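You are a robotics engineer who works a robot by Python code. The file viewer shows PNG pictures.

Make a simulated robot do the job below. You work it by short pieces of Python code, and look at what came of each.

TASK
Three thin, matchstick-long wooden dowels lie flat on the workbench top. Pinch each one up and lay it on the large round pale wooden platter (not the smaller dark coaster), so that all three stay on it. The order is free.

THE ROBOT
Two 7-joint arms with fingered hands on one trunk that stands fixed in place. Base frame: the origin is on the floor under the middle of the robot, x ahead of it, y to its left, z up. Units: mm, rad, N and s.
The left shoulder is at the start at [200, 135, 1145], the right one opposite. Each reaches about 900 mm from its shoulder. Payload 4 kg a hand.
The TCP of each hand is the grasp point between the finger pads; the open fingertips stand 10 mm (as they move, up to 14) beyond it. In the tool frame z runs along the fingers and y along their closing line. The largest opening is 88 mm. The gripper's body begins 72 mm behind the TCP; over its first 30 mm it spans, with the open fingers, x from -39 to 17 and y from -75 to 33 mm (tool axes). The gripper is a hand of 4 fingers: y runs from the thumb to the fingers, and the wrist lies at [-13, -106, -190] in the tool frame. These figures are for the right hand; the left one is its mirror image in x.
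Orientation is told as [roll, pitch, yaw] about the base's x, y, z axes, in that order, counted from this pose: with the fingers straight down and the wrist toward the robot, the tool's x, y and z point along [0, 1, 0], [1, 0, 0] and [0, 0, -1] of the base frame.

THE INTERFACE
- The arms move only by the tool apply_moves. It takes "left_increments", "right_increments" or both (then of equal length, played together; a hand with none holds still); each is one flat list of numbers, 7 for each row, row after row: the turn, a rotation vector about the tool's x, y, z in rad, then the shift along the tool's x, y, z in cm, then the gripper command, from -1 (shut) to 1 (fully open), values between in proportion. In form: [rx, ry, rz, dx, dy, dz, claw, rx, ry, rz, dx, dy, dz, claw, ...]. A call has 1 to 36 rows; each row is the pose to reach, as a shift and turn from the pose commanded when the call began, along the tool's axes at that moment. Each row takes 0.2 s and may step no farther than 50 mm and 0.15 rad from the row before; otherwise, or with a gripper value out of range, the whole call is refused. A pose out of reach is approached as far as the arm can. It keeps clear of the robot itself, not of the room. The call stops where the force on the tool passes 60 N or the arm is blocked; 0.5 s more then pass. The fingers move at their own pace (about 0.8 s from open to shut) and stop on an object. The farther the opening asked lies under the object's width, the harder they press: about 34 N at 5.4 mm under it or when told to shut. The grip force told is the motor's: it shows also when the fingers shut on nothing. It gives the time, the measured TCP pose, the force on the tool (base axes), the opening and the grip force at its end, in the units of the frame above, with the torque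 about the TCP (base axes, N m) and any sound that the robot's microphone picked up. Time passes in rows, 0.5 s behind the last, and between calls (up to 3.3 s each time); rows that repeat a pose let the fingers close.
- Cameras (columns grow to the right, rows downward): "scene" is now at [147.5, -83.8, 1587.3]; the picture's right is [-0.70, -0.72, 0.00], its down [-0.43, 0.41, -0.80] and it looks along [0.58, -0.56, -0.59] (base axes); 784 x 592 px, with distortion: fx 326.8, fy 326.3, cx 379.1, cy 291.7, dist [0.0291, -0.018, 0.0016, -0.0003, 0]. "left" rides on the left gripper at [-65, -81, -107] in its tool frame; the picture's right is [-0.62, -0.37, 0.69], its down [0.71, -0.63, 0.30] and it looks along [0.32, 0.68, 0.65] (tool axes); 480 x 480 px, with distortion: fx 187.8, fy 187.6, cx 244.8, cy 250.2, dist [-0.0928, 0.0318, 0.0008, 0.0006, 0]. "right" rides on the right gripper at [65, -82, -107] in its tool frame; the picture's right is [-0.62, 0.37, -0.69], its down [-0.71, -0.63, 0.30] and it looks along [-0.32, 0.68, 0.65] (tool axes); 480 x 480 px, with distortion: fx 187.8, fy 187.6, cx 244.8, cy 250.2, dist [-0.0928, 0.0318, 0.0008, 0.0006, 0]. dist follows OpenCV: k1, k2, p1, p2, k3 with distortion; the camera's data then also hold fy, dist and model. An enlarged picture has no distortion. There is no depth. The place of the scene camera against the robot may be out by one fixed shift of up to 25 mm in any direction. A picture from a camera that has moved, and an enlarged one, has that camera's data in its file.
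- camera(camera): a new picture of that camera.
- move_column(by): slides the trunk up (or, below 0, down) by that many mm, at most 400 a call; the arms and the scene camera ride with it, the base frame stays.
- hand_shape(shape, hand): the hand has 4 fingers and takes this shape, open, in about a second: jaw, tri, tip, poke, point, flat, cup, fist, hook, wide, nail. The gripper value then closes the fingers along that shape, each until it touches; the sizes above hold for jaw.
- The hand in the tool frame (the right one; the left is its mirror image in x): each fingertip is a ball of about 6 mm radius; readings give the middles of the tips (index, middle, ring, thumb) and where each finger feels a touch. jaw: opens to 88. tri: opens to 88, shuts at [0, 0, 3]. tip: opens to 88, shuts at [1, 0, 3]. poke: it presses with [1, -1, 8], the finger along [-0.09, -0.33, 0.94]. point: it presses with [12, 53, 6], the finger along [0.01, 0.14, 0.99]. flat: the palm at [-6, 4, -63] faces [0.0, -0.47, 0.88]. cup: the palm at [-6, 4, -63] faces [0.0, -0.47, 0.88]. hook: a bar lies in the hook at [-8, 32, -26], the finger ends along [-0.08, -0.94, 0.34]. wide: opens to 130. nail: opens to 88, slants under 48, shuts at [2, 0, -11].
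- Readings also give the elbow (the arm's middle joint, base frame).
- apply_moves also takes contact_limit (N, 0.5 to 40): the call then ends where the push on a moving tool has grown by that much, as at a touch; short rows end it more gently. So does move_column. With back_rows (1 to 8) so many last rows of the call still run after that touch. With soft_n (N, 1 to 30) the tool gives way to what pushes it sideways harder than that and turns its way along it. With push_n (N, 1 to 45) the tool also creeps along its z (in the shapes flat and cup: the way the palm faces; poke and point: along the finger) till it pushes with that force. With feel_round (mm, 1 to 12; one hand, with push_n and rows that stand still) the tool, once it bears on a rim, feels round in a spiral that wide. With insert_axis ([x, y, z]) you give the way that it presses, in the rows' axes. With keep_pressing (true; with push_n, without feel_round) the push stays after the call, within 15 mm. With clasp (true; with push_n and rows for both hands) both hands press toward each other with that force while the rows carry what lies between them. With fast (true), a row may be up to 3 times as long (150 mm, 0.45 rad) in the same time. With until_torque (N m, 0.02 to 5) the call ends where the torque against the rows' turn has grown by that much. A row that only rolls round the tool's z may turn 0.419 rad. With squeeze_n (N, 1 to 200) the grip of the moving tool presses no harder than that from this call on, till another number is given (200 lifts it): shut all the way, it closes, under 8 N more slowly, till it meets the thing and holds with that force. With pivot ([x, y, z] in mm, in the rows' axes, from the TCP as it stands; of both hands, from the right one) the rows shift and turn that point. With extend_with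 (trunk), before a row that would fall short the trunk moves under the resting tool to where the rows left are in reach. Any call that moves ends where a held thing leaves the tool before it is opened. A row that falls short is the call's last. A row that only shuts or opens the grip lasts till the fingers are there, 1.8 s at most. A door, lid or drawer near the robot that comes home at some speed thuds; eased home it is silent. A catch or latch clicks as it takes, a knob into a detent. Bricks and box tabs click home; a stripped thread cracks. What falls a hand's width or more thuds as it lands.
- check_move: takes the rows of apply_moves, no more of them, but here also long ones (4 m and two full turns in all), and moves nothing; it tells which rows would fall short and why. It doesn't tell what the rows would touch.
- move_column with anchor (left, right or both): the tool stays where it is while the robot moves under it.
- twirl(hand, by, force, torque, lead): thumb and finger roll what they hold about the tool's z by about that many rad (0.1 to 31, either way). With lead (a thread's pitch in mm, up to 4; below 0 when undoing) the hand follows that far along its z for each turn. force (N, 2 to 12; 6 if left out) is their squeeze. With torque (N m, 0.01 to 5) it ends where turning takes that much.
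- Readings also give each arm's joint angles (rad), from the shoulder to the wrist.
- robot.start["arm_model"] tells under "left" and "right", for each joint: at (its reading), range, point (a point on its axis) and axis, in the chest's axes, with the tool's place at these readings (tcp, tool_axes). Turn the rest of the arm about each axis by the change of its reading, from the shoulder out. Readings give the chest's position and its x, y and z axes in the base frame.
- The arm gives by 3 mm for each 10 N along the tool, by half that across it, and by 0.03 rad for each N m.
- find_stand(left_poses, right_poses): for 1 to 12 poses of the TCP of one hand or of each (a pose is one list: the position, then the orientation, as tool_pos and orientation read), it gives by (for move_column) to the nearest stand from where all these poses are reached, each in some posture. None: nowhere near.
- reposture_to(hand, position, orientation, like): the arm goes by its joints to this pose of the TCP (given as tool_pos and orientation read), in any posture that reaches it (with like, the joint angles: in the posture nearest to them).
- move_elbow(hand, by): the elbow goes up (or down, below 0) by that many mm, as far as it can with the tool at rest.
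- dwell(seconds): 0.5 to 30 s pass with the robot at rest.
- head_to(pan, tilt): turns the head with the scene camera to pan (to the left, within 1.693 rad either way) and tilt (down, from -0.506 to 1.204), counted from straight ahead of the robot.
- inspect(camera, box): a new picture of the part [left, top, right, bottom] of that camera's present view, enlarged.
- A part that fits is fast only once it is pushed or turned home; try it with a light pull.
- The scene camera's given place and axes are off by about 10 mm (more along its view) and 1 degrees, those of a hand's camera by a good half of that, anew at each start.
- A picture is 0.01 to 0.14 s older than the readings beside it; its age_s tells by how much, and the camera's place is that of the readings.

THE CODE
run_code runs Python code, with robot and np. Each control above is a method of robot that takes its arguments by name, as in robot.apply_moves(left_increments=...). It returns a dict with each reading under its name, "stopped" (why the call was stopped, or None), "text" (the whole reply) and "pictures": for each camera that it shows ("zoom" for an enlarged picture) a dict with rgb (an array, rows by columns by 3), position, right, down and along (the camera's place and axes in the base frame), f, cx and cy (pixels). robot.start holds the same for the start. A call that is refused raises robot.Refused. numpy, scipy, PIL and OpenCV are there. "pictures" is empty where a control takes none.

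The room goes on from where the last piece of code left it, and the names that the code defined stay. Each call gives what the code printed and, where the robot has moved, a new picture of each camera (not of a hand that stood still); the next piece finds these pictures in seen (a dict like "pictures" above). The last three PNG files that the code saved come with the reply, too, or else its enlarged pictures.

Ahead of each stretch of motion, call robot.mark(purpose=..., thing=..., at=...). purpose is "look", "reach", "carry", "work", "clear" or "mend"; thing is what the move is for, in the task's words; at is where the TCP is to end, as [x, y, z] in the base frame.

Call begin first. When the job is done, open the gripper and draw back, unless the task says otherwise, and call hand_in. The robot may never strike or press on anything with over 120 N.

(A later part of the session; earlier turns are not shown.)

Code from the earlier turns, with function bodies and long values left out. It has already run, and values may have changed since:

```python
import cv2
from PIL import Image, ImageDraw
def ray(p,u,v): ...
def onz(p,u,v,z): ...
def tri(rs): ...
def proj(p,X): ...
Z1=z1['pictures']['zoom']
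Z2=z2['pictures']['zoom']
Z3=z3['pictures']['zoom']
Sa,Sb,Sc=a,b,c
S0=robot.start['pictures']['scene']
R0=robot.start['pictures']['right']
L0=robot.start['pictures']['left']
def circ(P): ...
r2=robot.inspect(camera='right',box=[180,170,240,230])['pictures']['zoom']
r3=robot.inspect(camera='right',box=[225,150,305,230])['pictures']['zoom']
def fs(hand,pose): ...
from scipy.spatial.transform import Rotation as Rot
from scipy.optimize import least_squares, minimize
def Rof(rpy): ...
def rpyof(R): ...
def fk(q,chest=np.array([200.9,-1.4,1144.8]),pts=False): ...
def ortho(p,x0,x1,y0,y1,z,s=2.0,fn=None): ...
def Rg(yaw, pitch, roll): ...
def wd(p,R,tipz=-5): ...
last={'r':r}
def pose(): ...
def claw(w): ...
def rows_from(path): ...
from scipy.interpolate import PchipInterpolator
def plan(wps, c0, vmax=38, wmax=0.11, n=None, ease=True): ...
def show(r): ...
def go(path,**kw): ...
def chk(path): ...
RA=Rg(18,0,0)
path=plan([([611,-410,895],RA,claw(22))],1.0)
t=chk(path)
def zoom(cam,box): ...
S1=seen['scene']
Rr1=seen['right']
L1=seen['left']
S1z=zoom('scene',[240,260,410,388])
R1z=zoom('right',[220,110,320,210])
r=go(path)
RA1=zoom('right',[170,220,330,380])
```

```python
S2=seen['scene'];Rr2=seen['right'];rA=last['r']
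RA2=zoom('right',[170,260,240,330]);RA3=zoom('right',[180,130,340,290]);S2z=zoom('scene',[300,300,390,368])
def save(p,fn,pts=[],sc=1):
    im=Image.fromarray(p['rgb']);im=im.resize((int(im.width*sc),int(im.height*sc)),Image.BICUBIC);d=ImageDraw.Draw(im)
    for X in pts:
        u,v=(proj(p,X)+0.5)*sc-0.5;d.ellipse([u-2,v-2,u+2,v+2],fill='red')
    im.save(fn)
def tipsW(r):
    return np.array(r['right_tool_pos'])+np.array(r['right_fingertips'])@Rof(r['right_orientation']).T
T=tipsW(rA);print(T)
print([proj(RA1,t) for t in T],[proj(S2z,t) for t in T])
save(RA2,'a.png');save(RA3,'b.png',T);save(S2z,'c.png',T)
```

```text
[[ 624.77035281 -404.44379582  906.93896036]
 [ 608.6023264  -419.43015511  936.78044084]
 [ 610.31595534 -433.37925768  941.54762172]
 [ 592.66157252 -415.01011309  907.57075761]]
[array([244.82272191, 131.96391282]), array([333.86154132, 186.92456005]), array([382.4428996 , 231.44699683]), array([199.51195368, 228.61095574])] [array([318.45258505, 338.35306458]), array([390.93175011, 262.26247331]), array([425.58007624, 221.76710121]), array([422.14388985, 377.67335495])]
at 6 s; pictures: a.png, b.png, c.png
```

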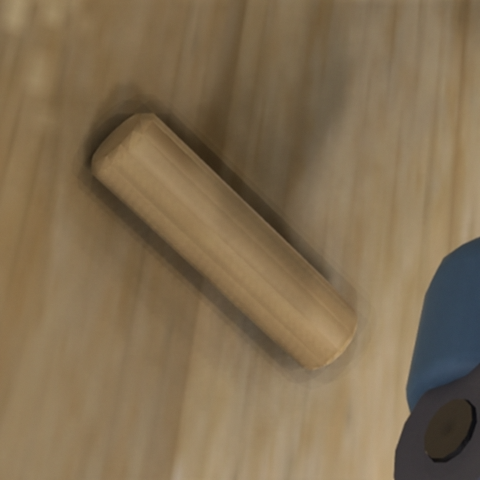

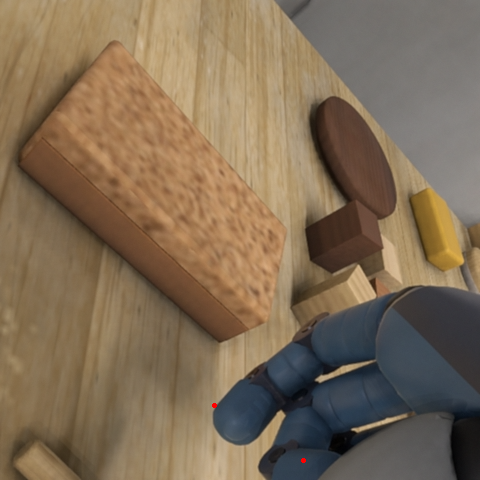

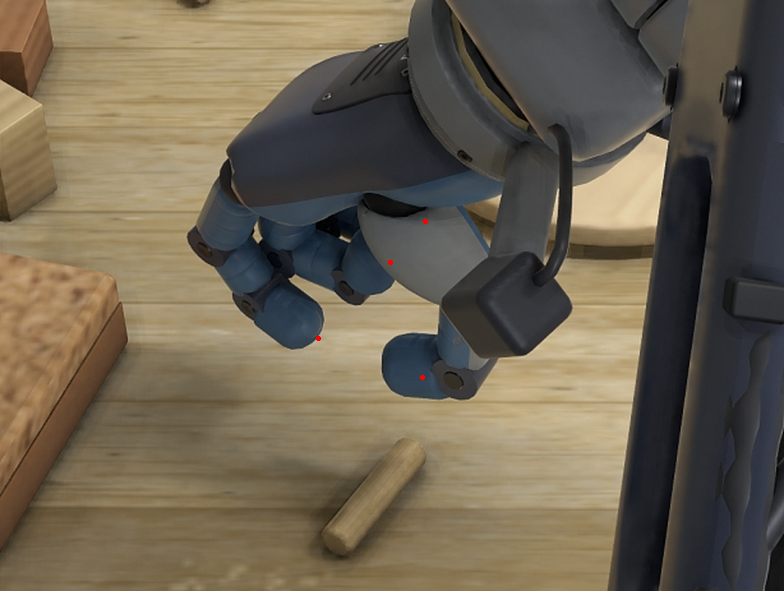

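```python
camof={}
for p in [Z1,Sa,Sb,Sc,S1z,S2z,S0,S1,S2]: camof[id(p)]=0
for p in [Z2,r2,r3,R1z,RA1,RA2,RA3,R0,Rr1,Rr2]: camof[id(p)]=1
for p in [Z3,L0,L1]: camof[id(p)]=2
def corr(p,e):
    M=np.array([p['right'],p['down'],p['along']]).T
    U,_,Vt=np.linalg.svd(M);M=U@Vt
    q=dict(p);q['position']=np.array(p['position'])+M@e[:3];M2=M@Rot.from_rotvec(e[3:]).as_matrix()
    q['right'],q['down'],q['along']=M2.T;return q
obs={'cn':[(Z1,322,519),(Z2,86,157),(S1z,252,512),(R1z,23,101),(RA3,19,164)],
'cr':[(Z1,389,396),(Z2,197,231),(S1z,342,366),(R1z,179,245),(RA3,221,342),(RA1,251,68),(S2z,128,340),(r2,372,125),(Sb,86,90),(r3,12,214)],
'An':[(Sb,337,353),(r2,211,240),(S1z,453,474),(R1z,97,301),(RA2,120,139),(S2z,336,543)],
'Af':[(Sb,424,235),(r2,309,312),(S1z,493,426),(R1z,154,356),(RA2,331,343),(S2z,410,453)],
'Bn':[(Sa,583,319),(r3,232,299),(S1z,383,181),(R1z,343,345)],
'Bf':[(Sa,501,260),(r3,248,271),(S1z,347,158),(R1z,351,323)],
'Cn':[(Sa,195,253),(r3,221,150),(S1z,210,155),(R1z,323,220),(Z3,257,180)],
'Cf':[(Sa,157,180),(r3,248,144),(S1z,195,126),(R1z,340,219),(Z3,224,168)],
'knob':[(Z1,186,44),(r3,378,73),(Z3,70,97),(R1z,436,170)],
'darkb':[(Sa,208,556),(r3,105,128),(S1z,215,277),(R1z,249,192),(RA3,331,273)],
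'darkt':[(Sa,188,465),(r3,146,87),(S1z,206,232),(R1z,275,140)],
'paleb':[(Z1,339,337),(r3,79,175),(S1z,279,302),(R1z,224,222),(RA3,292,305)],
}
fixed=[(T[0],RA1,270,145,1.0),(T[3],RA1,223,247,1.5),(T[0],S2z,297,323,1.0),(T[3],S2z,408,367,1.5)]
T0=tipsW(robot.start)
print([proj(R0,t) for t in T0])
fixed+=[(T0[3],R0,216,354,1.5),(T0[0],R0,261,246,1.5)]
def BA(obs,fixed,extra=None,verbose=True):
    names=list(obs);X0=[tri([ray(*a) for a in obs[n]])[0] for n in names]
    def res(x,out=False):
        E=x[:18].reshape(3,6);X=x[18:].reshape(-1,3);R_=[];cache={};info={}
        def cp(p):
            if id(p) not in cache: cache[id(p)]=corr(p,E[camof[id(p)]])
            return cache[id(p)]
        for n,Xi in zip(names,X):
            for p,u,v in obs[n]:
                q=cp(p);d=np.linalg.norm(Xi-q['position']);e=(proj(q,Xi)-[u,v])/p['f']*d
                R_+=list(e/(0.7+d*0.0015));info.setdefault(n,[]).append(round(float(np.linalg.norm(e)),1))
        for Xi,p,u,v,s in fixed:
            q=cp(p);d=np.linalg.norm(Xi-q['position']);e=(proj(q,Xi)-[u,v])/p['f']*d;R_+=list(e/s);info.setdefault('fix',[]).append(e.round(1).tolist())
        R_+=list(E[0,:3]/12)+list(E[0,3:]/0.015)+list(E[1,:3]/5)+list(E[1,3:]/0.01)+list(E[2,:3]/5)+list(E[2,3:]/0.01)
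        D=dict(zip(names,X))
        if extra: R_+=extra(D)
        return (E,D,info) if out else np.array(R_)
    s=least_squares(res,np.r_[np.zeros(18),np.ravel(X0)],loss='soft_l1',x_scale=np.r_[[1,1,1,.002,.002,.002]*3,np.ones(3*len(names))])
    E,D,info=res(s.x,True)
    if verbose:
        print(E.round(4))
        for n in names: print(n,D[n].round(1),info[n])
        print(info['fix'])
    return E,D
def ex(D):
    z=D['An'][2]
    return [(D[k][2]-z)/0.5 for k in ['Af','Bn','Bf','Cn','Cf']]+[(D[k][2]-z+4)/1 for k in ['cn','cr','darkb','paleb']]
E,D=BA(obs,fixed,ex)
for k in 'ABC':
    d=D[k+'f']-D[k+'n'];print(k,((D[k+'f']+D[k+'n'])/2).round(1),np.linalg.norm(d).round(1),np.degrees(np.arctan2(d[1],d[0])).round(1))
```

```text
[array([254.11750743, 244.20012952]), array([262.11522072, 252.84900307]), array([273.07213943, 261.02431579]), array([206.53539312, 343.03464044])]
[[ 2.8481e+00  3.9676e+00  4.3821e+00 -1.3000e-03  3.0000e-03  7.4000e-03]
 [-6.1210e+00 -2.1880e+00  5.1907e+00  4.1000e-03 -3.8000e-03 -6.8000e-03]
 [ 2.1230e+00 -8.4500e-01 -8.5230e-01 -9.2000e-03  1.1800e-02 -0.0000e+00]]
cn [ 647.  -299.3  855.9] [0.5, 0.4, 0.3, 1.1, 0.4]
cr [ 699.8 -391.6  856.3] [0.9, 1.0, 1.1, 0.1, 0.1, 0.4, 1.4, 0.3, 0.9, 0.7]
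An [ 591.6 -385.8  859.7] [0.6, 1.1, 0.3, 1.4, 1.0, 0.3]
Af [ 603.1 -422.2  859.7] [0.4, 0.7, 0.2, 0.6, 0.3, 0.4]
Bn [ 818.1 -509.   859.7] [0.4, 1.1, 0.6, 0.3]
Bf [ 854.8 -506.8  859.7] [0.3, 0.8, 0.6, 0.6]
Cn [ 921.  -444.3  859.6] [0.5, 0.3, 0.3, 0.7, 0.2]
Cf [ 956.8 -454.2  859.6] [0.5, 1.1, 0.7, 0.6, 0.7]
knob [1138.5 -487.3  898.4] [1.2, 1.6, 0.9, 1.5]
darkb [ 828.4 -392.   855.5] [11.3, 4.6, 10.1, 3.9, 3.7]
darkt [ 817.1 -383.   891. ] [0.9, 4.6, 0.7, 1.7]
paleb [ 771.3 -397.8  855.6] [0.7, 0.5, 0.3, 0.7, 1.0]
[[-0.1, -0.3], [0.7, -0.2], [1.0, 0.7], [-0.9, -0.8], [-0.7, -1.7], [0.6, 1.1]]
A [ 597.3 -404.   859.7] 38.2 -72.4
B [ 836.5 -507.9  859.7] 36.8 3.4
C [ 938.9 -449.2  859.6] 37.2 -15.5
at 6 s; pictures: none, as the robot has not moved
```

```python
obs.pop('darkb');obs.pop('darkt')
E,D=BA(obs,fixed,ex,False)
for k in 'ABC':
    d=D[k+'f']-D[k+'n'];print(k,((D[k+'f']+D[k+'n'])/2).round(1),np.linalg.norm(d).round(1),np.degrees(np.arctan2(d[1],d[0])).round(1))
Ac=(D['An']+D['Af'])/2;ZT=Ac[2]-4
RA=Rg(17.6,0,0)
mid=np.array([2.5,0,-10.5])
PA=np.array([Ac[0],Ac[1],ZT+12])-RA@mid
print(PA)
robot.mark(purpose='reach',thing='near dowel',at=[float(x) for x in PA])
path=plan([(PA+[0,0,14],RA,claw(18)),(PA,RA,claw(18))],claw(22),vmax=12)
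r=go(path)
RA4=zoom('right',[190,230,300,340]);S3z=zoom('scene',[310,325,370,370])
print(tipsW(r))
```

```text
Traceback (most recent call last):
  File "code12", line 2, in <module>
    E,D=BA(obs,fixed,ex,False)
        ~~^^^^^^^^^^^^^^^^^^^^
  File "code11", line 44, in BA
    s=least_squares(res,np.r_[np.zeros(18),np.ravel(X0)],loss='soft_l1',x_scale=np.r_[[1,1,1,.002,.002,.002]*3,np.ones(3*len(names))])
  File "code11", line 42, in res
    if extra: R_+=extra(D)
                  ~~~~~^^^
  File "code11", line 53, in ex
    return [(D[k][2]-z)/0.5 for k in ['Af','Bn','Bf','Cn','Cf']]+[(D[k][2]-z+4)/1 for k in ['cn','cr','darkb','paleb']]
                                                                   ~^^^
KeyError: 'darkb'
at 6 s; pictures: none, as the robot has not moved
```

```python
def ex(D):
    z=D['An'][2]
    return [(D[k][2]-z)/0.5 for k in ['Af','Bn','Bf','Cn','Cf']]+[(D[k][2]-z+4)/1 for k in ['cn','cr','paleb']]
E,D=BA(obs,fixed,ex,False)
for k in 'ABC':
    d=D[k+'f']-D[k+'n'];print(k,((D[k+'f']+D[k+'n'])/2).round(1),np.linalg.norm(d).round(1),np.degrees(np.arctan2(d[1],d[0])).round(1))
Ac=(D['An']+D['Af'])/2;ZT=Ac[2]-4
assert abs(ZT-856)<2 and np.linalg.norm(Ac[:2]-[597,-404])<3
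RA=Rg(17.6,0,0)
mid=np.array([2.5,0,-10.5])
PA=np.array([Ac[0],Ac[1],ZT+12])-RA@mid
print(PA)
robot.mark(purpose='reach',thing='near dowel',at=[float(x) for x in PA])
path=plan([(PA+[0,0,14],RA,claw(18)),(PA,RA,claw(18))],claw(22),vmax=12)
r=go(path)
RA4=zoom('right',[190,230,300,340]);S3z=zoom('scene',[310,325,370,370])
print(tipsW(r))
```

```text
A [ 597.3 -403.9  859.7] 38.2 -72.4
B [ 836.5 -507.5  859.7] 36.8 3.5
C [ 938.9 -448.7  859.6] 37.1 -15.4
[ 598.00852565 -406.24881494  857.18888287]
{'stopped': None, 'time_s': 7.8, 'right_tool_pos': [599.6, -403.8, 857.5], 'right_orientation': [0.002, -0.002, 0.309], 'right_wrist_force': [0.7, 0.5, 0.4], 'right_moment': [0.03, 0.0, -0.01], 'right_gripper_width': 17.5, 'right_finger_force': 0.1, 'right_shape': 'nail', 'right_fingertips': [[2.3, 14.3, -10.4], [-7.2, -2.7, -39.1], [-21.1, -5.9, -47.1], [1.6, -15.8, -10.8]], 'right_joint angles': [1.138, 0.646, 0.421, 1.984, 0.922, 0.424, -1.967], 'right_elbow': [316.6, -351.1, 1292.8], 'chest position': [200.4, 0.0, 1023.5]}
["right joints allow a turn about the tool's z of: [6.283, -2.967]"]
[[ 612.5097574  -397.28637043  867.93315837]
 [ 599.16675445 -411.57833448  896.58004364]
 [ 600.33506199 -425.81320702  904.54581172]
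 [ 584.04776409 -407.10779716  868.27155681]]
at 8 s; pictures: scene, right, 050_zoom.png, 051_zoom.png
```

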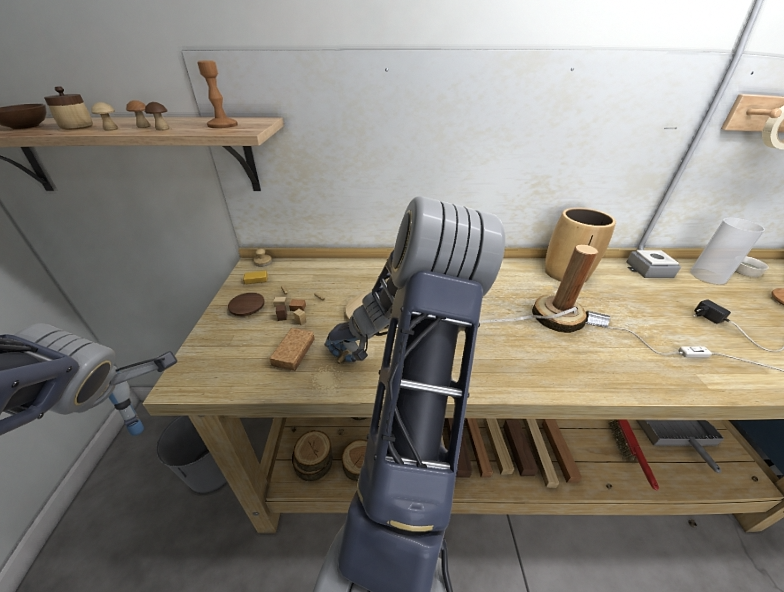

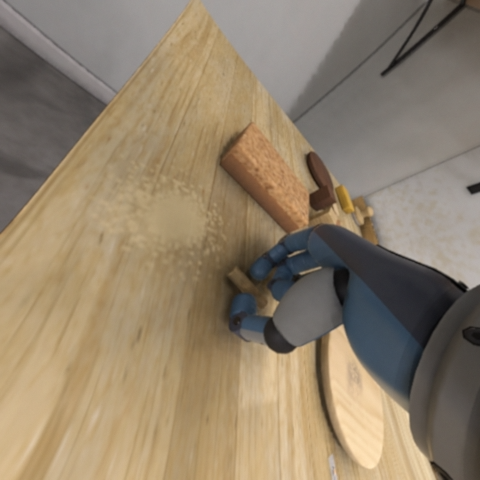

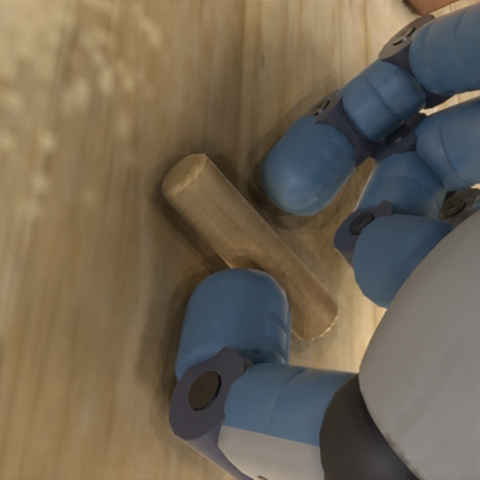

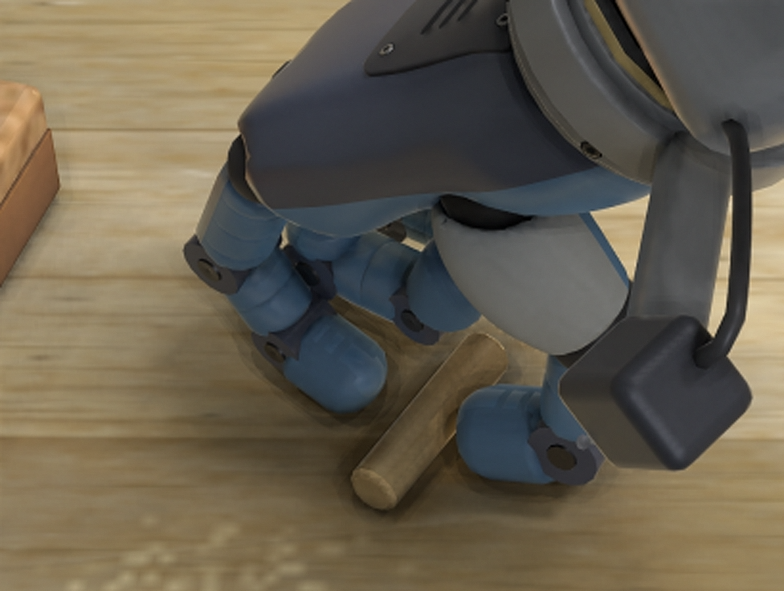

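```python
def raw(rows,**kw):
    r=robot.apply_moves(right_increments=[float(x) for row in rows for x in row],**kw);last['r']=r;show(r);return r
robot.mark(purpose='reach',thing='near dowel',at=[599,-404,851])
r=raw([[0,0,0,0,0,0,claw(18)]]*5,push_n=3)
print(tipsW(r))
```

```text
{'stopped': None, 'time_s': 9.0, 'right_tool_pos': [598.1, -405.1, 855.0], 'right_orientation': [0.002, -0.004, 0.309], 'right_wrist_force': [1.1, 0.1, 2.9], 'right_mean force': [0.41, 0.15, 1.88], 'right_moment': [0.02, -0.01, -0.01], 'right_gripper_width': 18.4, 'right_finger_force': 0.1, 'right_shape': 'nail', 'right_fingertips': [[1.5, 14.5, -10.7], [-7.2, -2.7, -39.1], [-21.1, -5.9, -47.1], [2.5, -15.1, -12.4]], 'right_touch': [[5.4, 11.6, -5.2], None, None, [0.6, -12.9, -5.4]], 'right_joint angles': [1.141, 0.653, 0.426, 1.984, 0.927, 0.417, -1.976], 'right_elbow': [314.8, -351.6, 1290.3], 'chest position': [200.4, 0.1, 1023.6]}
["right joints allow a turn about the tool's z of: [0.349, -2.967]"]
[[ 611.4227081  -399.2949475   865.76089282]
 [ 597.59230152 -412.90210173  894.07440915]
 [ 598.7454382  -427.1418172   902.03372943]
 [ 582.91528727 -407.34909061  867.34447612]]
at 9 s; pictures: scene
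```

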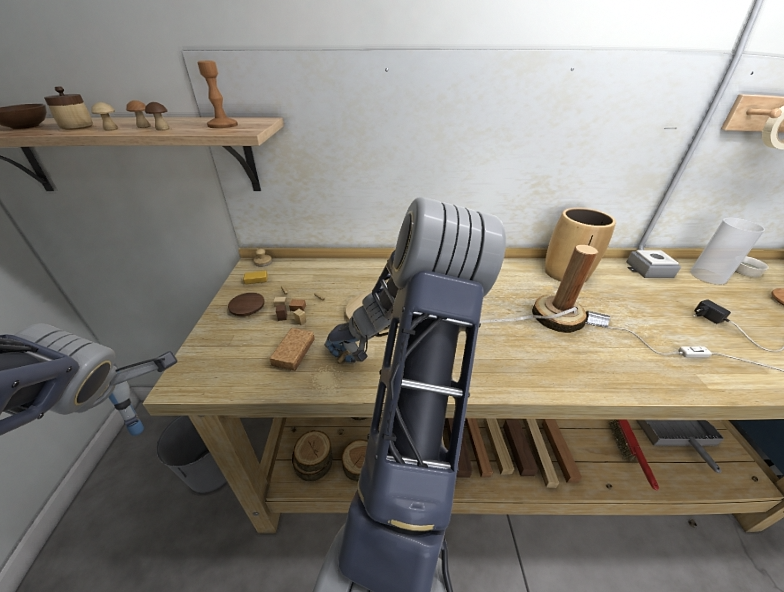

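```python
RA5=zoom('right',[190,230,300,340]);rA5=r
r=raw([[0,0,0,0,0,0,-1]]*4,push_n=3,squeeze_n=5)
RA6=zoom('right',[190,230,300,340]);rA6=r
if r['right_gripper_width']>3:
    robot.mark(purpose='carry',thing='near dowel',at=[670,-545,880])
    r=raw([[0,0,0,0,0,-0.8*i,-1] for i in range(1,5)])
    RA7=zoom('right',[190,230,300,340])
```

```text
{'stopped': None, 'time_s': 10.3, 'right_tool_pos': [597.8, -405.4, 854.7], 'right_orientation': [0.002, -0.004, 0.309], 'right_wrist_force': [-0.3, 0.9, 2.5], 'right_mean force': [0.7, 0.11, 2.75], 'right_moment': [0.02, 0.0, 0.01], 'right_gripper_width': 7.2, 'right_finger_force': 4.4, 'right_shape': 'nail', 'right_fingertips': [[2.6, 8.2, -10.6], [-7.0, -2.8, -42.9], [-21.1, -6.4, -50.0], [2.2, -11.6, -11.6]], 'right_touch': [[3.9, 6.1, -9.5], None, None, [2.4, -5.9, -11.2]], 'right_joint angles': [1.141, 0.653, 0.426, 1.986, 0.927, 0.417, -1.976], 'right_elbow': [314.8, -351.6, 1290.3], 'chest position': [200.4, 0.1, 1023.6]}
["right joints allow a turn about the tool's z of: [0.349, -2.967]"]
{'stopped': None, 'time_s': 11.6, 'right_tool_pos': [598.3, -404.9, 886.3], 'right_orientation': [0.002, -0.002, 0.309], 'right_wrist_force': [0.3, -0.5, 0.4], 'right_moment': [0.02, -0.02, 0.01], 'right_gripper_width': 5.9, 'right_finger_force': 4.8, 'right_shape': 'nail', 'right_fingertips': [[3.3, 7.5, -10.6], [-7.4, -3.4, -47.6], [-21.0, -4.1, -52.2], [2.2, -11.6, -11.6]], 'right_touch': [[2.8, 4.3, -11.2], None, None, [1.6, -5.8, -10.3]], 'right_joint angles': [1.112, 0.574, 0.387, 1.976, 0.88, 0.487, -1.883], 'right_elbow': [310.2, -328.3, 1308.5], 'chest position': [200.4, 0.1, 1023.5]}
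["right joints allow a turn about the tool's z of: [6.283, -2.967]"]
at 12 s; pictures: scene, right, 055_zoom.png, 057_zoom.png, 059_zoom.png
```

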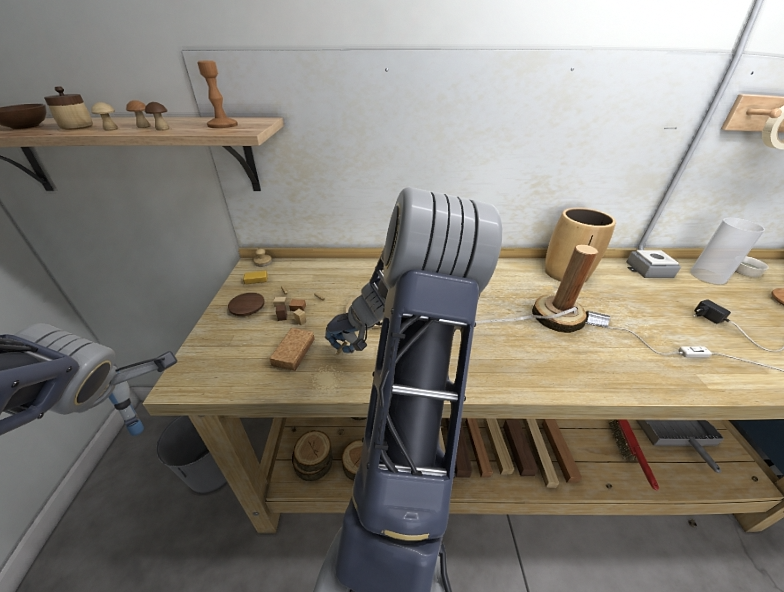

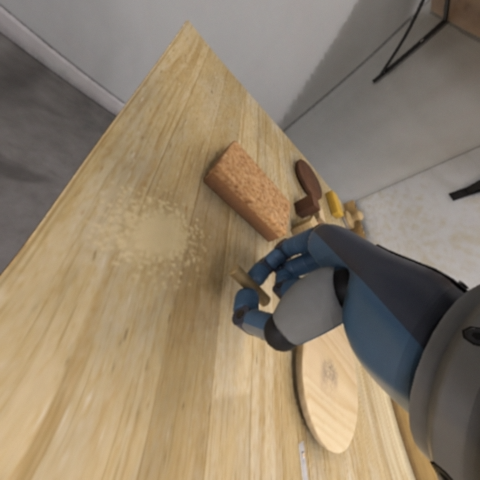

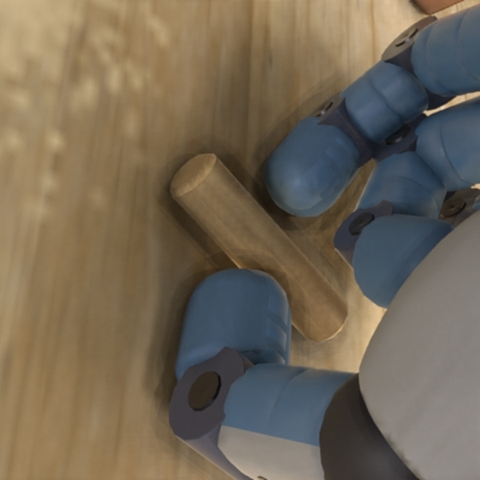

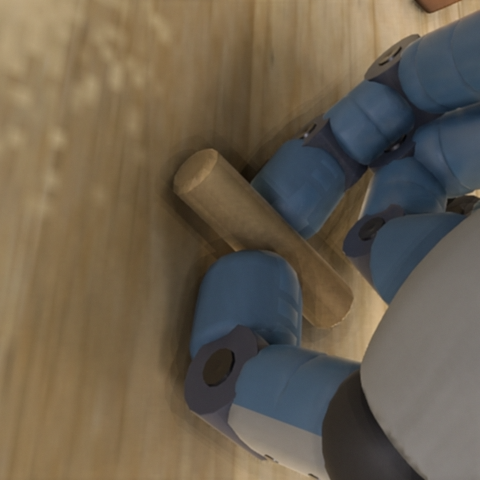

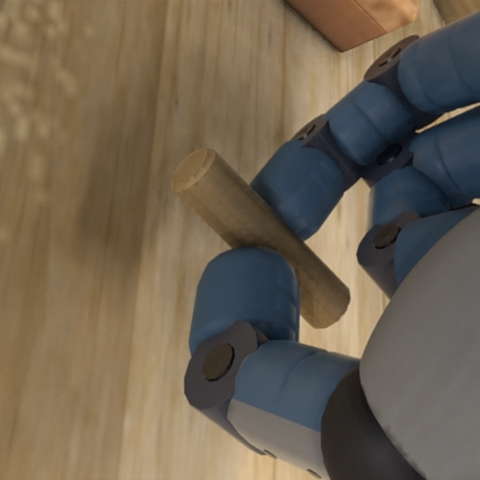

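```python
for p in [RA4,RA5,RA6,RA7]: camof[id(p)]=1
camof[id(S3z)]=0
obs['An']+=[(RA4,186,175),(S3z,374,489),(RA5,194,176)]
obs['Af']+=[(RA4,319,322),(S3z,486,352),(RA5,329,322)]
T5=tipsW(rA5)
fixed+=[(T5[0],RA5,302,180,1.0)]
def ex(D):
    z=863.8
    return [(D[k][2]-z)/0.6 for k in ['An','Af','Bn','Bf','Cn','Cf']]+[(D[k][2]-z+4)/1 for k in ['cn','cr','paleb']]
E,D=BA(obs,fixed,ex)
for k in 'ABC':
    d=D[k+'f']-D[k+'n'];print(k,((D[k+'f']+D[k+'n'])/2).round(1),np.linalg.norm(d).round(1),np.degrees(np.arctan2(d[1],d[0])).round(1))
RP=zoom('right',[260,320,400,460])
Scc=corr(Sc,E[0])
for z in [868,872,876,880]:
    P=np.array([onz(Scc,u,v,z) for u,v in [(112,300),(325,150),(537,300),(325,455),(180,193),(470,190),(160,395),(490,398)]]);print(z,circ(P)[:2])
```

```text
[[ 2.7635e+00  3.3587e+00  2.1752e+00 -9.0000e-04  3.9000e-03  6.1000e-03]
 [-5.9135e+00 -2.6215e+00  1.5975e+00  4.1000e-03 -2.5000e-03 -6.0000e-03]
 [ 2.2920e+00 -5.7910e-01 -1.5686e+00 -6.4000e-03  1.2600e-02 -3.0000e-04]]
cn [ 644.  -298.8  859.8] [0.4, 0.7, 0.8, 0.9, 0.9]
cr [ 696.5 -390.7  860.2] [0.8, 1.3, 0.6, 0.1, 0.3, 0.5, 0.9, 0.7, 0.6, 1.0]
An [ 589.  -384.8  863.7] [0.3, 1.3, 0.4, 1.6, 0.7, 0.3, 1.4, 0.2, 0.1]
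Af [ 600.2 -421.2  863.8] [0.4, 0.6, 0.7, 0.9, 0.5, 0.8, 1.3, 0.3, 0.2]
Bn [ 814.4 -507.7  863.8] [0.4, 1.3, 0.6, 0.5]
Bf [ 851.1 -505.6  863.8] [0.1, 1.1, 0.6, 0.6]
Cn [ 917.3 -443.3  863.7] [0.4, 0.4, 0.4, 0.8, 0.3]
Cf [ 952.9 -453.2  863.7] [0.2, 1.6, 0.1, 0.6, 0.6]
knob [1133.1 -486.2  902.8] [1.4, 1.0, 0.8, 1.3]
paleb [ 767.7 -396.9  859.7] [0.5, 0.8, 0.6, 0.8, 0.7]
[[-0.8, -0.2], [0.4, -0.8], [0.5, 1.2], [-1.4, -0.3], [-0.5, -3.4], [-0.2, 1.7], [1.6, 1.0]]
A [ 594.6 -403.   863.8] 38.1 -72.9
B [ 832.8 -506.6  863.8] 36.7 3.3
C [ 935.1 -448.2  863.7] 36.9 -15.6
868 (array([ 676.05840988, -576.00891882]), np.float64(75.12428354210128))
872 (array([ 673.09094655, -573.26661891]), np.float64(74.70418850733301))
876 (array([ 670.12348322, -570.52431901]), np.float64(74.28409347256161))
880 (array([ 667.15601989, -567.7820191 ]), np.float64(73.86399843777714))
at 12 s; pictures: 061_zoom.png
```

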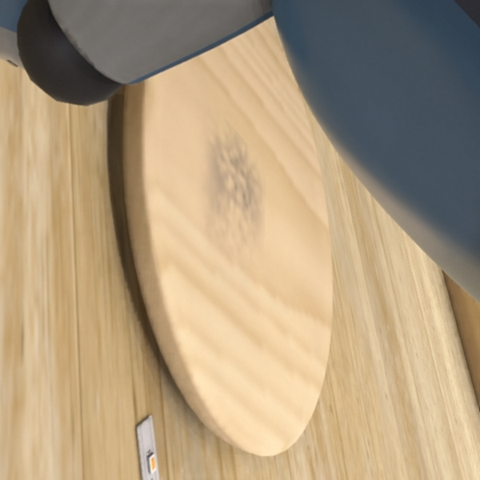

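```python
RPc=corr(RP,E[1])
print(tri([ray(Scc,330,320),ray(RPc,234,185)]))
for z in [868,872,876,880]:
    P=np.array([onz(RPc,u,v,z) for u,v in [(141,150),(152,250),(180,340),(220,420),(265,456),(305,430),(328,340),(331,250),(318,150)]]);print(z,circ(P))
Bc=(D['Bn']+D['Bf'])/2;Cc=(D['Cn']+D['Cf'])/2
for nm,p,y0 in [('B',Bc+[0,0,2],-86.7),('C',Cc+[0,0,2],-105.6)]:
  for mis in [0,10,20,30]:
    for pit in [0,6]:
        print(nm,mis,pit,[round(wd(p,Rg(y0+mis,pit,ro),-10.5)[0]) for ro in [0,10,20,25,30,35,40,45]],[round(wd(p,Rg(y0+mis,pit,ro),3)[0]) for ro in [0,10,20,25,30,35,40,45]])
```

```text
(array([ 664.39224628, -566.78631042,  869.56247301]), [0.1, 0.1])
868 (array([ 682.36119631, -576.01868773]), np.float64(80.05196975799103), array([-0.05437301,  0.54982231, -1.00038119, -0.23791711,  0.84975693,
        0.71931861, -1.15907761, -0.16309205,  0.46975474]))
872 (array([ 676.3563749 , -568.98895871]), np.float64(77.41603971725472), array([-0.05258263,  0.5317179 , -0.9674409 , -0.23008304,  0.82177636,
        0.69563308, -1.12091181, -0.1577218 ,  0.45428678]))
876 (array([ 670.35155348, -561.9592297 ]), np.float64(74.7801096765073), array([-0.05079225,  0.5136135 , -0.93450062, -0.22224897,  0.79379579,
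        0.67194754, -1.08274601, -0.15235155,  0.43881882]))
880 (array([ 664.34673207, -554.92950068]), np.float64(72.14417963575399), array([-0.04900187,  0.4955091 , -0.90156033, -0.2144149 ,  0.76581522,
        0.64826201, -1.04458021, -0.14698129,  0.42335086]))
B 0 0 [669, 641, 615, 603, 591, 581, 571, 561] [669, 639, 611, 598, 586, 574, 563, 553]
B 0 6 [661, 633, 607, 595, 584, 573, 564, 555] [660, 630, 603, 590, 577, 566, 556, 547]
B 10 0 [654, 630, 607, 597, 587, 578, 570, 562] [654, 628, 604, 593, 582, 572, 563, 555]
B 10 6 [643, 619, 597, 586, 577, 568, 561, 554] [642, 616, 592, 581, 571, 562, 554, 546]
B 20 0 [642, 622, 604, 596, 588, 581, 575, 569] [642, 621, 602, 593, 585, 577, 570, 564]
B 20 6 [629, 609, 591, 583, 576, 570, 564, 559] [628, 606, 587, 579, 571, 564, 558, 553]
B 30 0 [634, 619, 606, 600, 595, 590, 586, 583] [634, 618, 604, 598, 593, 588, 583, 580]
B 30 6 [618, 603, 591, 586, 581, 577, 574, 572] [617, 601, 588, 582, 578, 574, 570, 568]
C 0 0 [779, 748, 718, 704, 691, 678, 667, 656] [779, 746, 714, 699, 684, 671, 658, 646]
C 0 6 [779, 748, 719, 705, 691, 679, 667, 656] [779, 746, 714, 699, 685, 671, 658, 647]
C 10 0 [761, 730, 701, 687, 674, 662, 650, 640] [761, 728, 697, 682, 668, 654, 642, 631]
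C 10 6 [758, 727, 698, 685, 672, 659, 648, 638] [758, 725, 693, 679, 665, 651, 639, 628]
C 20 0 [744, 715, 687, 674, 662, 650, 640, 630] [744, 712, 683, 669, 656, 643, 632, 621]
C 20 6 [737, 708, 681, 668, 656, 645, 634, 625] [737, 706, 676, 662, 649, 637, 626, 616]
C 30 0 [728, 702, 677, 665, 654, 644, 635, 626] [728, 700, 673, 661, 649, 638, 628, 619]
C 30 6 [719, 692, 668, 656, 646, 636, 627, 619] [718, 690, 663, 651, 640, 629, 619, 611]
at 12 s; pictures: none, as the robot has not moved
```

```python
PC=np.array([673,-569,873.5])
Rp=Rg(3,0,0)
tgt=np.array([701,-569,873.5+6+6])-Rp@mid
robot.mark(purpose='carry',thing='near dowel',at=[float(tgt[0]),float(tgt[1]),868.0])
P,_=pose()
path=plan([(P*0.6+tgt*0.4+[0,0,22],Rg(12,0,0),-1),(tgt+[-6,9,16],Rg(4,0,0),-1),(tgt,Rp,-1)],-1,vmax=28)
print(len(path),chk(path))
r=go(path)
r=raw([[0,0,0,0,0,0.15*i,-1] for i in range(1,9)],contact_limit=1.5)
print(tipsW(r))
RA8=zoom('right',[190,230,300,340])
```

```text
11 every row is in reach
right fingertips at the last pose, as now bent (base frame): [[709.0, -567.0, 886.0], [700.0, -578.0, 923.0], [699.0, -592.0, 928.0], [691.0, -569.0, 887.0]]
{'stopped': None, 'time_s': 14.2, 'right_tool_pos': [702.3, -571.5, 875.4], 'right_orientation': [-0.008, 0.002, 0.054], 'right_wrist_force': [-0.6, 0.2, -0.6], 'right_moment': [-0.01, -0.03, 0.0], 'right_gripper_width': 5.9, 'right_finger_force': 5.1, 'right_shape': 'nail', 'right_fingertips': [[3.3, 7.5, -10.6], [-7.4, -3.4, -47.6], [-21.0, -4.1, -52.2], [2.2, -11.6, -11.6]], 'right_touch': [[3.0, 4.4, -11.2], None, None, [0.9, -6.2, -11.2]], 'right_joint angles': [0.908, 0.941, 0.103, 1.204, 0.677, 0.693, -1.382], 'right_elbow': [396.4, -381.3, 1211.2], 'chest position': [200.6, 0.0, 1023.5]}
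["right joints allow a turn about the tool's z of: [2.443, -0.698]"]
{'stopped': "stopped in row 5 (right hand): the force on the tool changed by as much as was asked; the commanded pose now lies on the row's line, as far along as the tool got", 'time_s': 15.7, 'right_tool_pos': [702.5, -572.1, 871.5], 'right_orientation': [-0.008, 0.002, 0.054], 'right_wrist_force': [-0.6, -0.2, 1.5], 'right_moment': [0.02, 0.03, 0.01], 'right_gripper_width': 5.8, 'right_finger_force': 4.8, 'right_shape': 'nail', 'right_fingertips': [[3.3, 7.5, -10.6], [-7.4, -3.4, -47.6], [-21.0, -4.1, -52.2], [2.2, -11.6, -11.6]], 'right_touch': [[3.0, 4.3, -11.4], None, None, [2.8, -6.3, -10.9]], 'right_joint angles': [0.909, 0.948, 0.106, 1.204, 0.677, 0.686, -1.389], 'right_elbow': [395.6, -376.7, 1206.2], 'chest position': [200.5, 0.0, 1023.5]}
["right joints allow a turn about the tool's z of: [2.443, -0.698]", "stopped in row 5 (right hand): the force on the tool changed by as much as was asked; the commanded pose now lies on the row's line, as far along as the tool got"]
[[ 709.82748373 -568.31429644  882.05823995]
 [ 699.57897919 -579.28710199  919.16438086]
 [ 699.62143794 -592.86737074  923.87442308]
 [ 690.81631495 -570.43545749  883.10520581]]
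at 16 s; pictures: scene, right, 065_zoom.png
```

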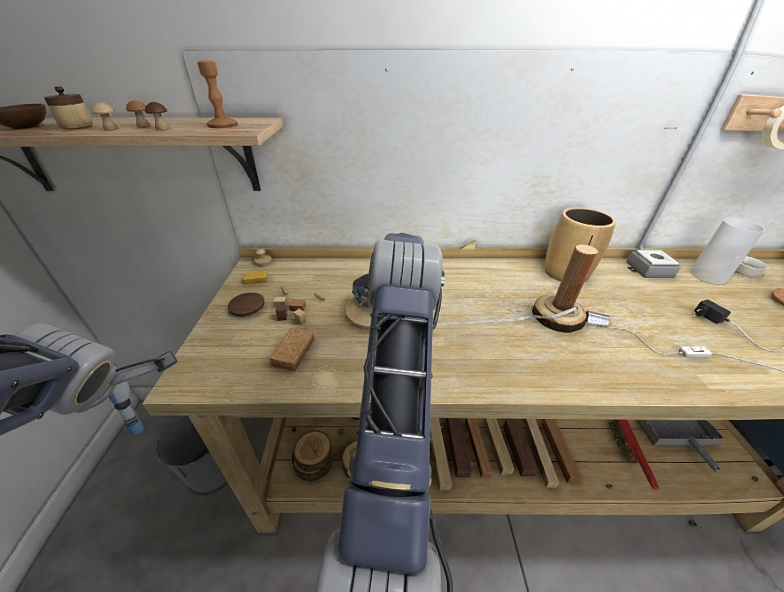

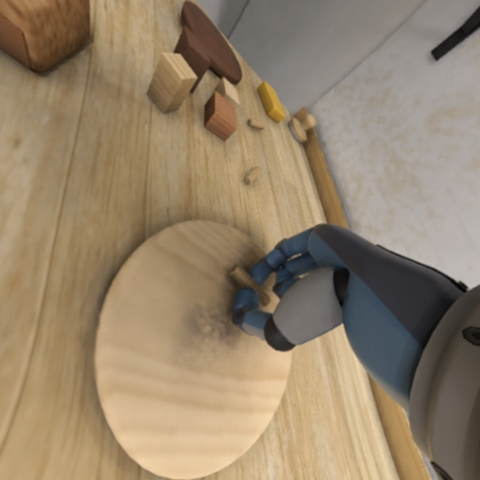

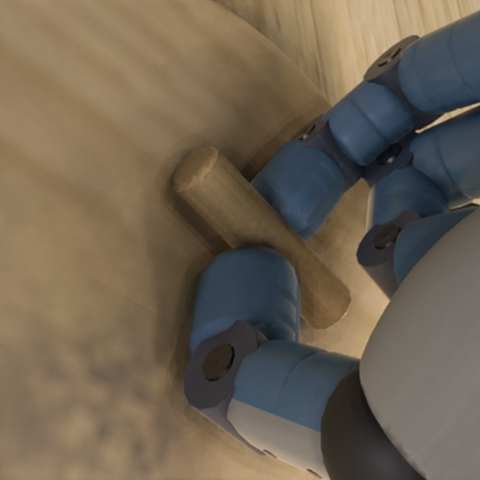

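```python
robot.mark(purpose='clear',thing='near dowel',at=[702,-572,900])
r=raw([[0,0,0,0,0,0,claw(w)] for w in (7,10,13,16,18)])
RA9=zoom('right',[190,230,300,340]);RB0=zoom('right',[190,80,290,200])
```

```text
{'stopped': None, 'time_s': 17.3, 'right_tool_pos': [702.5, -572.0, 871.3], 'right_orientation': [-0.008, 0.002, 0.054], 'right_wrist_force': [0.1, -0.5, -0.3], 'right_mean force': [-0.39, -0.27, 0.72], 'right_moment': [0.0, -0.03, -0.01], 'right_gripper_width': 19.2, 'right_finger_force': 0.0, 'right_shape': 'nail', 'right_fingertips': [[1.9, 14.1, -10.5], [-7.4, -3.4, -47.6], [-21.0, -4.1, -52.2], [2.1, -16.5, -11.8]], 'right_touch': [[4.6, 10.2, -4.5], None, None, None], 'right_joint angles': [0.909, 0.948, 0.106, 1.204, 0.679, 0.686, -1.389], 'right_elbow': [395.6, -376.7, 1206.2], 'chest position': [200.5, 0.0, 1023.5]}
["right joints allow a turn about the tool's z of: [2.443, -0.698]"]
at 17 s; pictures: scene, right, 068_zoom.png, 069_zoom.png
```

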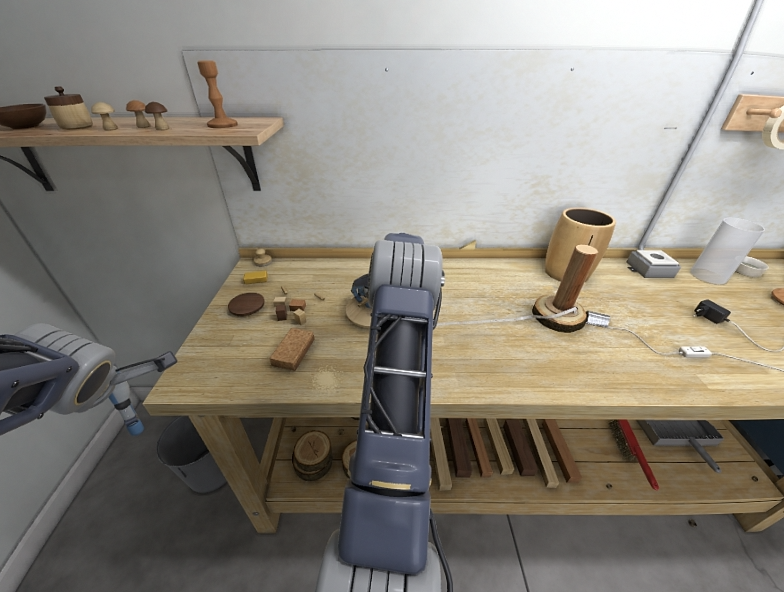

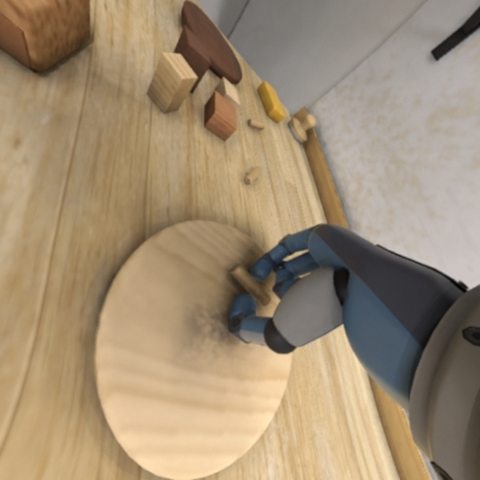

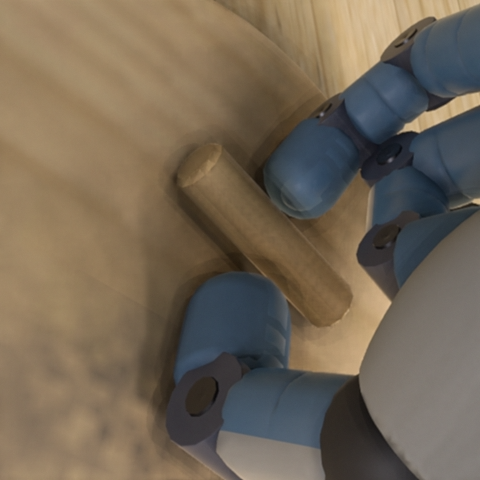

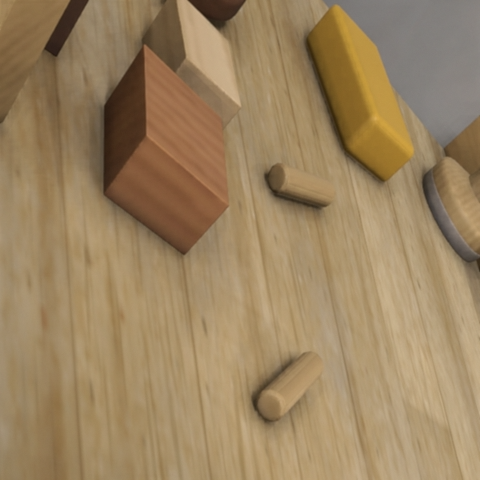

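```python
camof[id(RB0)]=1
obs['Bn']+=[(RB0,270,404)];obs['Bf']+=[(RB0,311,363)];obs['Cn']+=[(RB0,277,178)];obs['Cf']+=[(RB0,328,194)]
obs['red1']=[(Sa,370,407),(RB0,147,141),(S1z,287,210)]
obs['red2']=[(Sa,397,335),(RB0,228,205),(S1z,299,183)]
obs['red3']=[(Sa,232,400),(RB0,145,45),(S1z,226,208)]
E,D=BA(obs,fixed,ex)
for k in 'BC':
    d=D[k+'f']-D[k+'n'];print(k,((D[k+'f']+D[k+'n'])/2).round(1),np.linalg.norm(d).round(1),np.degrees(np.arctan2(d[1],d[0])).round(1))
def C_(p): return corr(p,E[camof[id(p)]])
Sac=C_(Sa)
print('pale low', tri([ray(Sac,197,298),ray(C_(RB0),241,108)]))
blocks={}
for n,z,cs in [('red',D['red1'][2],[(260,327),(397,335),(370,407),(232,400)]),('low',878,[(86,299),(197,298),(182,355),(68,358)]),('dark',894,[(105,407),(193,401),(188,465),(97,473)]),('pale',894,[(337,448),(396,488),(340,528),(282,489)])]:
    blocks[n]=np.array([onz(Sac,u,v,z) for u,v in cs]);print(n,blocks[n].round().tolist())
P4=np.array([599.6,-403.8,857.5]);R4=Rof([0.002,-0.002,0.309])
for n,a,b in [('thIP',(205,390),(561,456)),('thTip',(238,310),(490,430)),('ixTip',(300,178),(352,375)),('ixDIP',(322,108),(273,349)),('ixPIP',(403,37),(207,268)),('midDIP',(360,224),(413,322)),('midPIP',(398,133),(310,277)),('thMCP',(385,430),(590,325))]:
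    X,e=tri([ray(C_(RA4),*a),ray(C_(S3z),*b)]);print(n,(R4.T@(X-P4)).round(1),e)
```

```text
[[ 2.6764e+00  3.9722e+00  3.4770e+00 -5.0000e-04  3.7000e-03  5.9000e-03]
 [-5.8144e+00 -2.5464e+00  1.8456e+00  4.4000e-03 -2.9000e-03 -5.5000e-03]
 [ 2.2651e+00 -5.9080e-01 -1.5551e+00 -6.4000e-03  1.2900e-02 -4.0000e-04]]
cn [ 644.1 -298.9  859.9] [0.5, 0.8, 0.9, 0.9, 0.9]
cr [ 696.4 -390.7  860.3] [0.8, 1.4, 0.5, 0.1, 0.3, 0.5, 0.9, 0.7, 0.7, 1.0]
An [ 589.1 -384.8  863.7] [0.4, 1.2, 0.5, 1.7, 0.7, 0.3, 1.4, 0.1, 0.1]
Af [ 600.3 -421.2  863.8] [0.4, 0.6, 0.8, 0.8, 0.5, 0.9, 1.3, 0.3, 0.2]
Bn [ 814.  -507.4  863.8] [0.1, 1.4, 0.5, 0.7, 0.2]
Bf [ 851.5 -505.4  863.9] [0.5, 0.8, 1.1, 1.0, 0.8]
Cn [ 917.1 -443.2  863.6] [0.4, 0.5, 0.5, 0.7, 0.6, 0.6]
Cf [ 953.5 -453.7  863.7] [0.5, 1.1, 0.8, 0.9, 1.3, 1.4]
knob [1133.  -486.3  902.8] [1.3, 1.0, 0.9, 1.3]
paleb [ 767.6 -396.9  859.7] [0.5, 0.9, 0.7, 0.8, 0.7]
red1 [ 812.5 -435.6  878.5] [0.4, 0.3, 1.8]
red2 [ 830.1 -456.6  879.8] [0.3, 0.2, 0.6]
red3 [ 840.9 -410.2  879.6] [0.4, 0.1, 0.7]
[[-0.8, -0.2], [0.3, -0.8], [0.5, 1.1], [-1.3, -0.4], [-0.5, -3.2], [-0.2, 1.6], [1.6, 1.0]]
B [ 832.7 -506.4  863.8] 37.6 3.1
C [ 935.3 -448.5  863.7] 37.9 -16.1
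pale low (array([ 885.48184787, -426.65563944,  877.00515927]), [0.1, 0.1])
red [[861.0, -432.0, 878.0], [832.0, -458.0, 878.0], [813.0, -436.0, 878.0], [842.0, -410.0, 878.0]]
low [[906.0, -404.0, 878.0], [885.0, -426.0, 878.0], [867.0, -411.0, 878.0], [889.0, -387.0, 878.0]]
dark [[848.0, -377.0, 894.0], [834.0, -395.0, 894.0], [814.0, -381.0, 894.0], [828.0, -363.0, 894.0]]
pale [[792.0, -413.0, 894.0], [768.0, -416.0, 894.0], [767.0, -397.0, 894.0], [789.0, -394.0, 894.0]]
thIP [ 10.1 -38.  -22.3] [0.4, 0.4]
thTip [  2.6 -17.7 -11. ] [0.2, 0.2]
ixTip [  2.6  12.4 -10.7] [0.5, 0.5]
ixDIP [  6.   27.7 -12.9] [0.3, 0.3]
ixPIP [  7.4  39.6 -29.7] [0.2, 0.2]
midDIP [ -1.5   0.4 -26.4] [0.1, 0.1]
midPIP [ -2.   23.3 -26.8] [0.3, 0.3]
thMCP [ -3.8 -36.  -41.2] [0.6, 0.6]
at 17 s; pictures: none, as the robot has not moved
```

```python
Bc=(D['Bn']+D['Bf'])/2;Cc=(D['Cn']+D['Cf'])/2;ZT=860
from matplotlib.path import Path as MP
tops={'red':879.5,'low':877.5,'dark':895,'pale':895}
def seg(a,b,r1,r2,n=5): return [(np.array(a)*(1-t)+np.array(b)*t,r1*(1-t)+r2*t) for t in np.linspace(0,1,n)]
HM={'thumb':seg([2,-20,-12],[2,-38,-21],6.5,10)+seg([2,-38,-21],[-2,-38,-43],9,10.5),'meta':seg([-2,-38,-48],[-4,-45,-85],13,18),
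'index':seg([2,20,-11],[1,28,-13],6,6.5)+seg([1,28,-13],[2,40,-30],6.5,7.5),
'mid':seg([-8,0,-27],[-8,23,-27],6.5,7.5)+seg([-8,23,-27],[-9,28,-60],7.5,8),'ring':seg([-21,0,-31],[-22,23,-31],6.5,7.5)+seg([-22,23,-31],[-24,25,-62],7.5,8),
'palm':seg([-27,20,-68],[-27,-50,-105],12,14)}
def dbox(X,n):
    Q=blocks[n][:,:2];d=min(np.linalg.norm(X[:2]-(a+np.clip((X[:2]-a)@(b-a)/((b-a)@(b-a)),0,1)*(b-a))) for a,b in zip(Q,np.roll(Q,-1,0)))
    if MP(Q).contains_point(X[:2]): d=0
    return np.hypot(d,max(0,X[2]-tops[n]))
def clear(P,R):
    o={}
    for k,v in HM.items():
        W=[(P+R@c,rr) for c,rr in v]
        o[k]=(round(min(dbox(X,n)-rr for X,rr in W for n in blocks)),round(min(X[2]-rr-ZT for X,rr in W)))
    return o
mid=np.array([2.2,-0.8,-10.8])
def gp(c,ang,mis,pit,ro,off=0,h=5.7):
    R=Rg(ang-90+mis,pit,ro);p=np.array([c[0]-off*np.cos(np.radians(ang)),c[1]-off*np.sin(np.radians(ang)),ZT+h]);return p-R@mid,R
for nm,c,ang,cands in [('B',Bc,3.1,[(0,0,8,0),(10,0,12,3),(12,0,20,3),(8,0,20,4)]),('C',Cc,-16.1,[(0,0,35,3),(10,0,28,0),(10,0,28,4),(15,3,25,2),(15,3,28,2),(20,4,22,2),(20,4,26,2),(15,3,32,2)])]:
    for a in cands:
        P,R=gp(c,ang,*a);print(nm,a,np.round(wd(P,R,0)),clear(P,R));
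        print('   ',chk([(pose()[0]+[0,0,40],pose()[1],claw(18)),(P+[0,0,35],R,claw(18)),(P,R,claw(18))]).split('right fingertips')[0])
```

```text
Traceback (most recent call last):
  File "code21", line 2, in <module>
    from matplotlib.path import Path as MP
ModuleNotFoundError: No module named 'matplotlib'
at 17 s; pictures: none, as the robot has not moved
```

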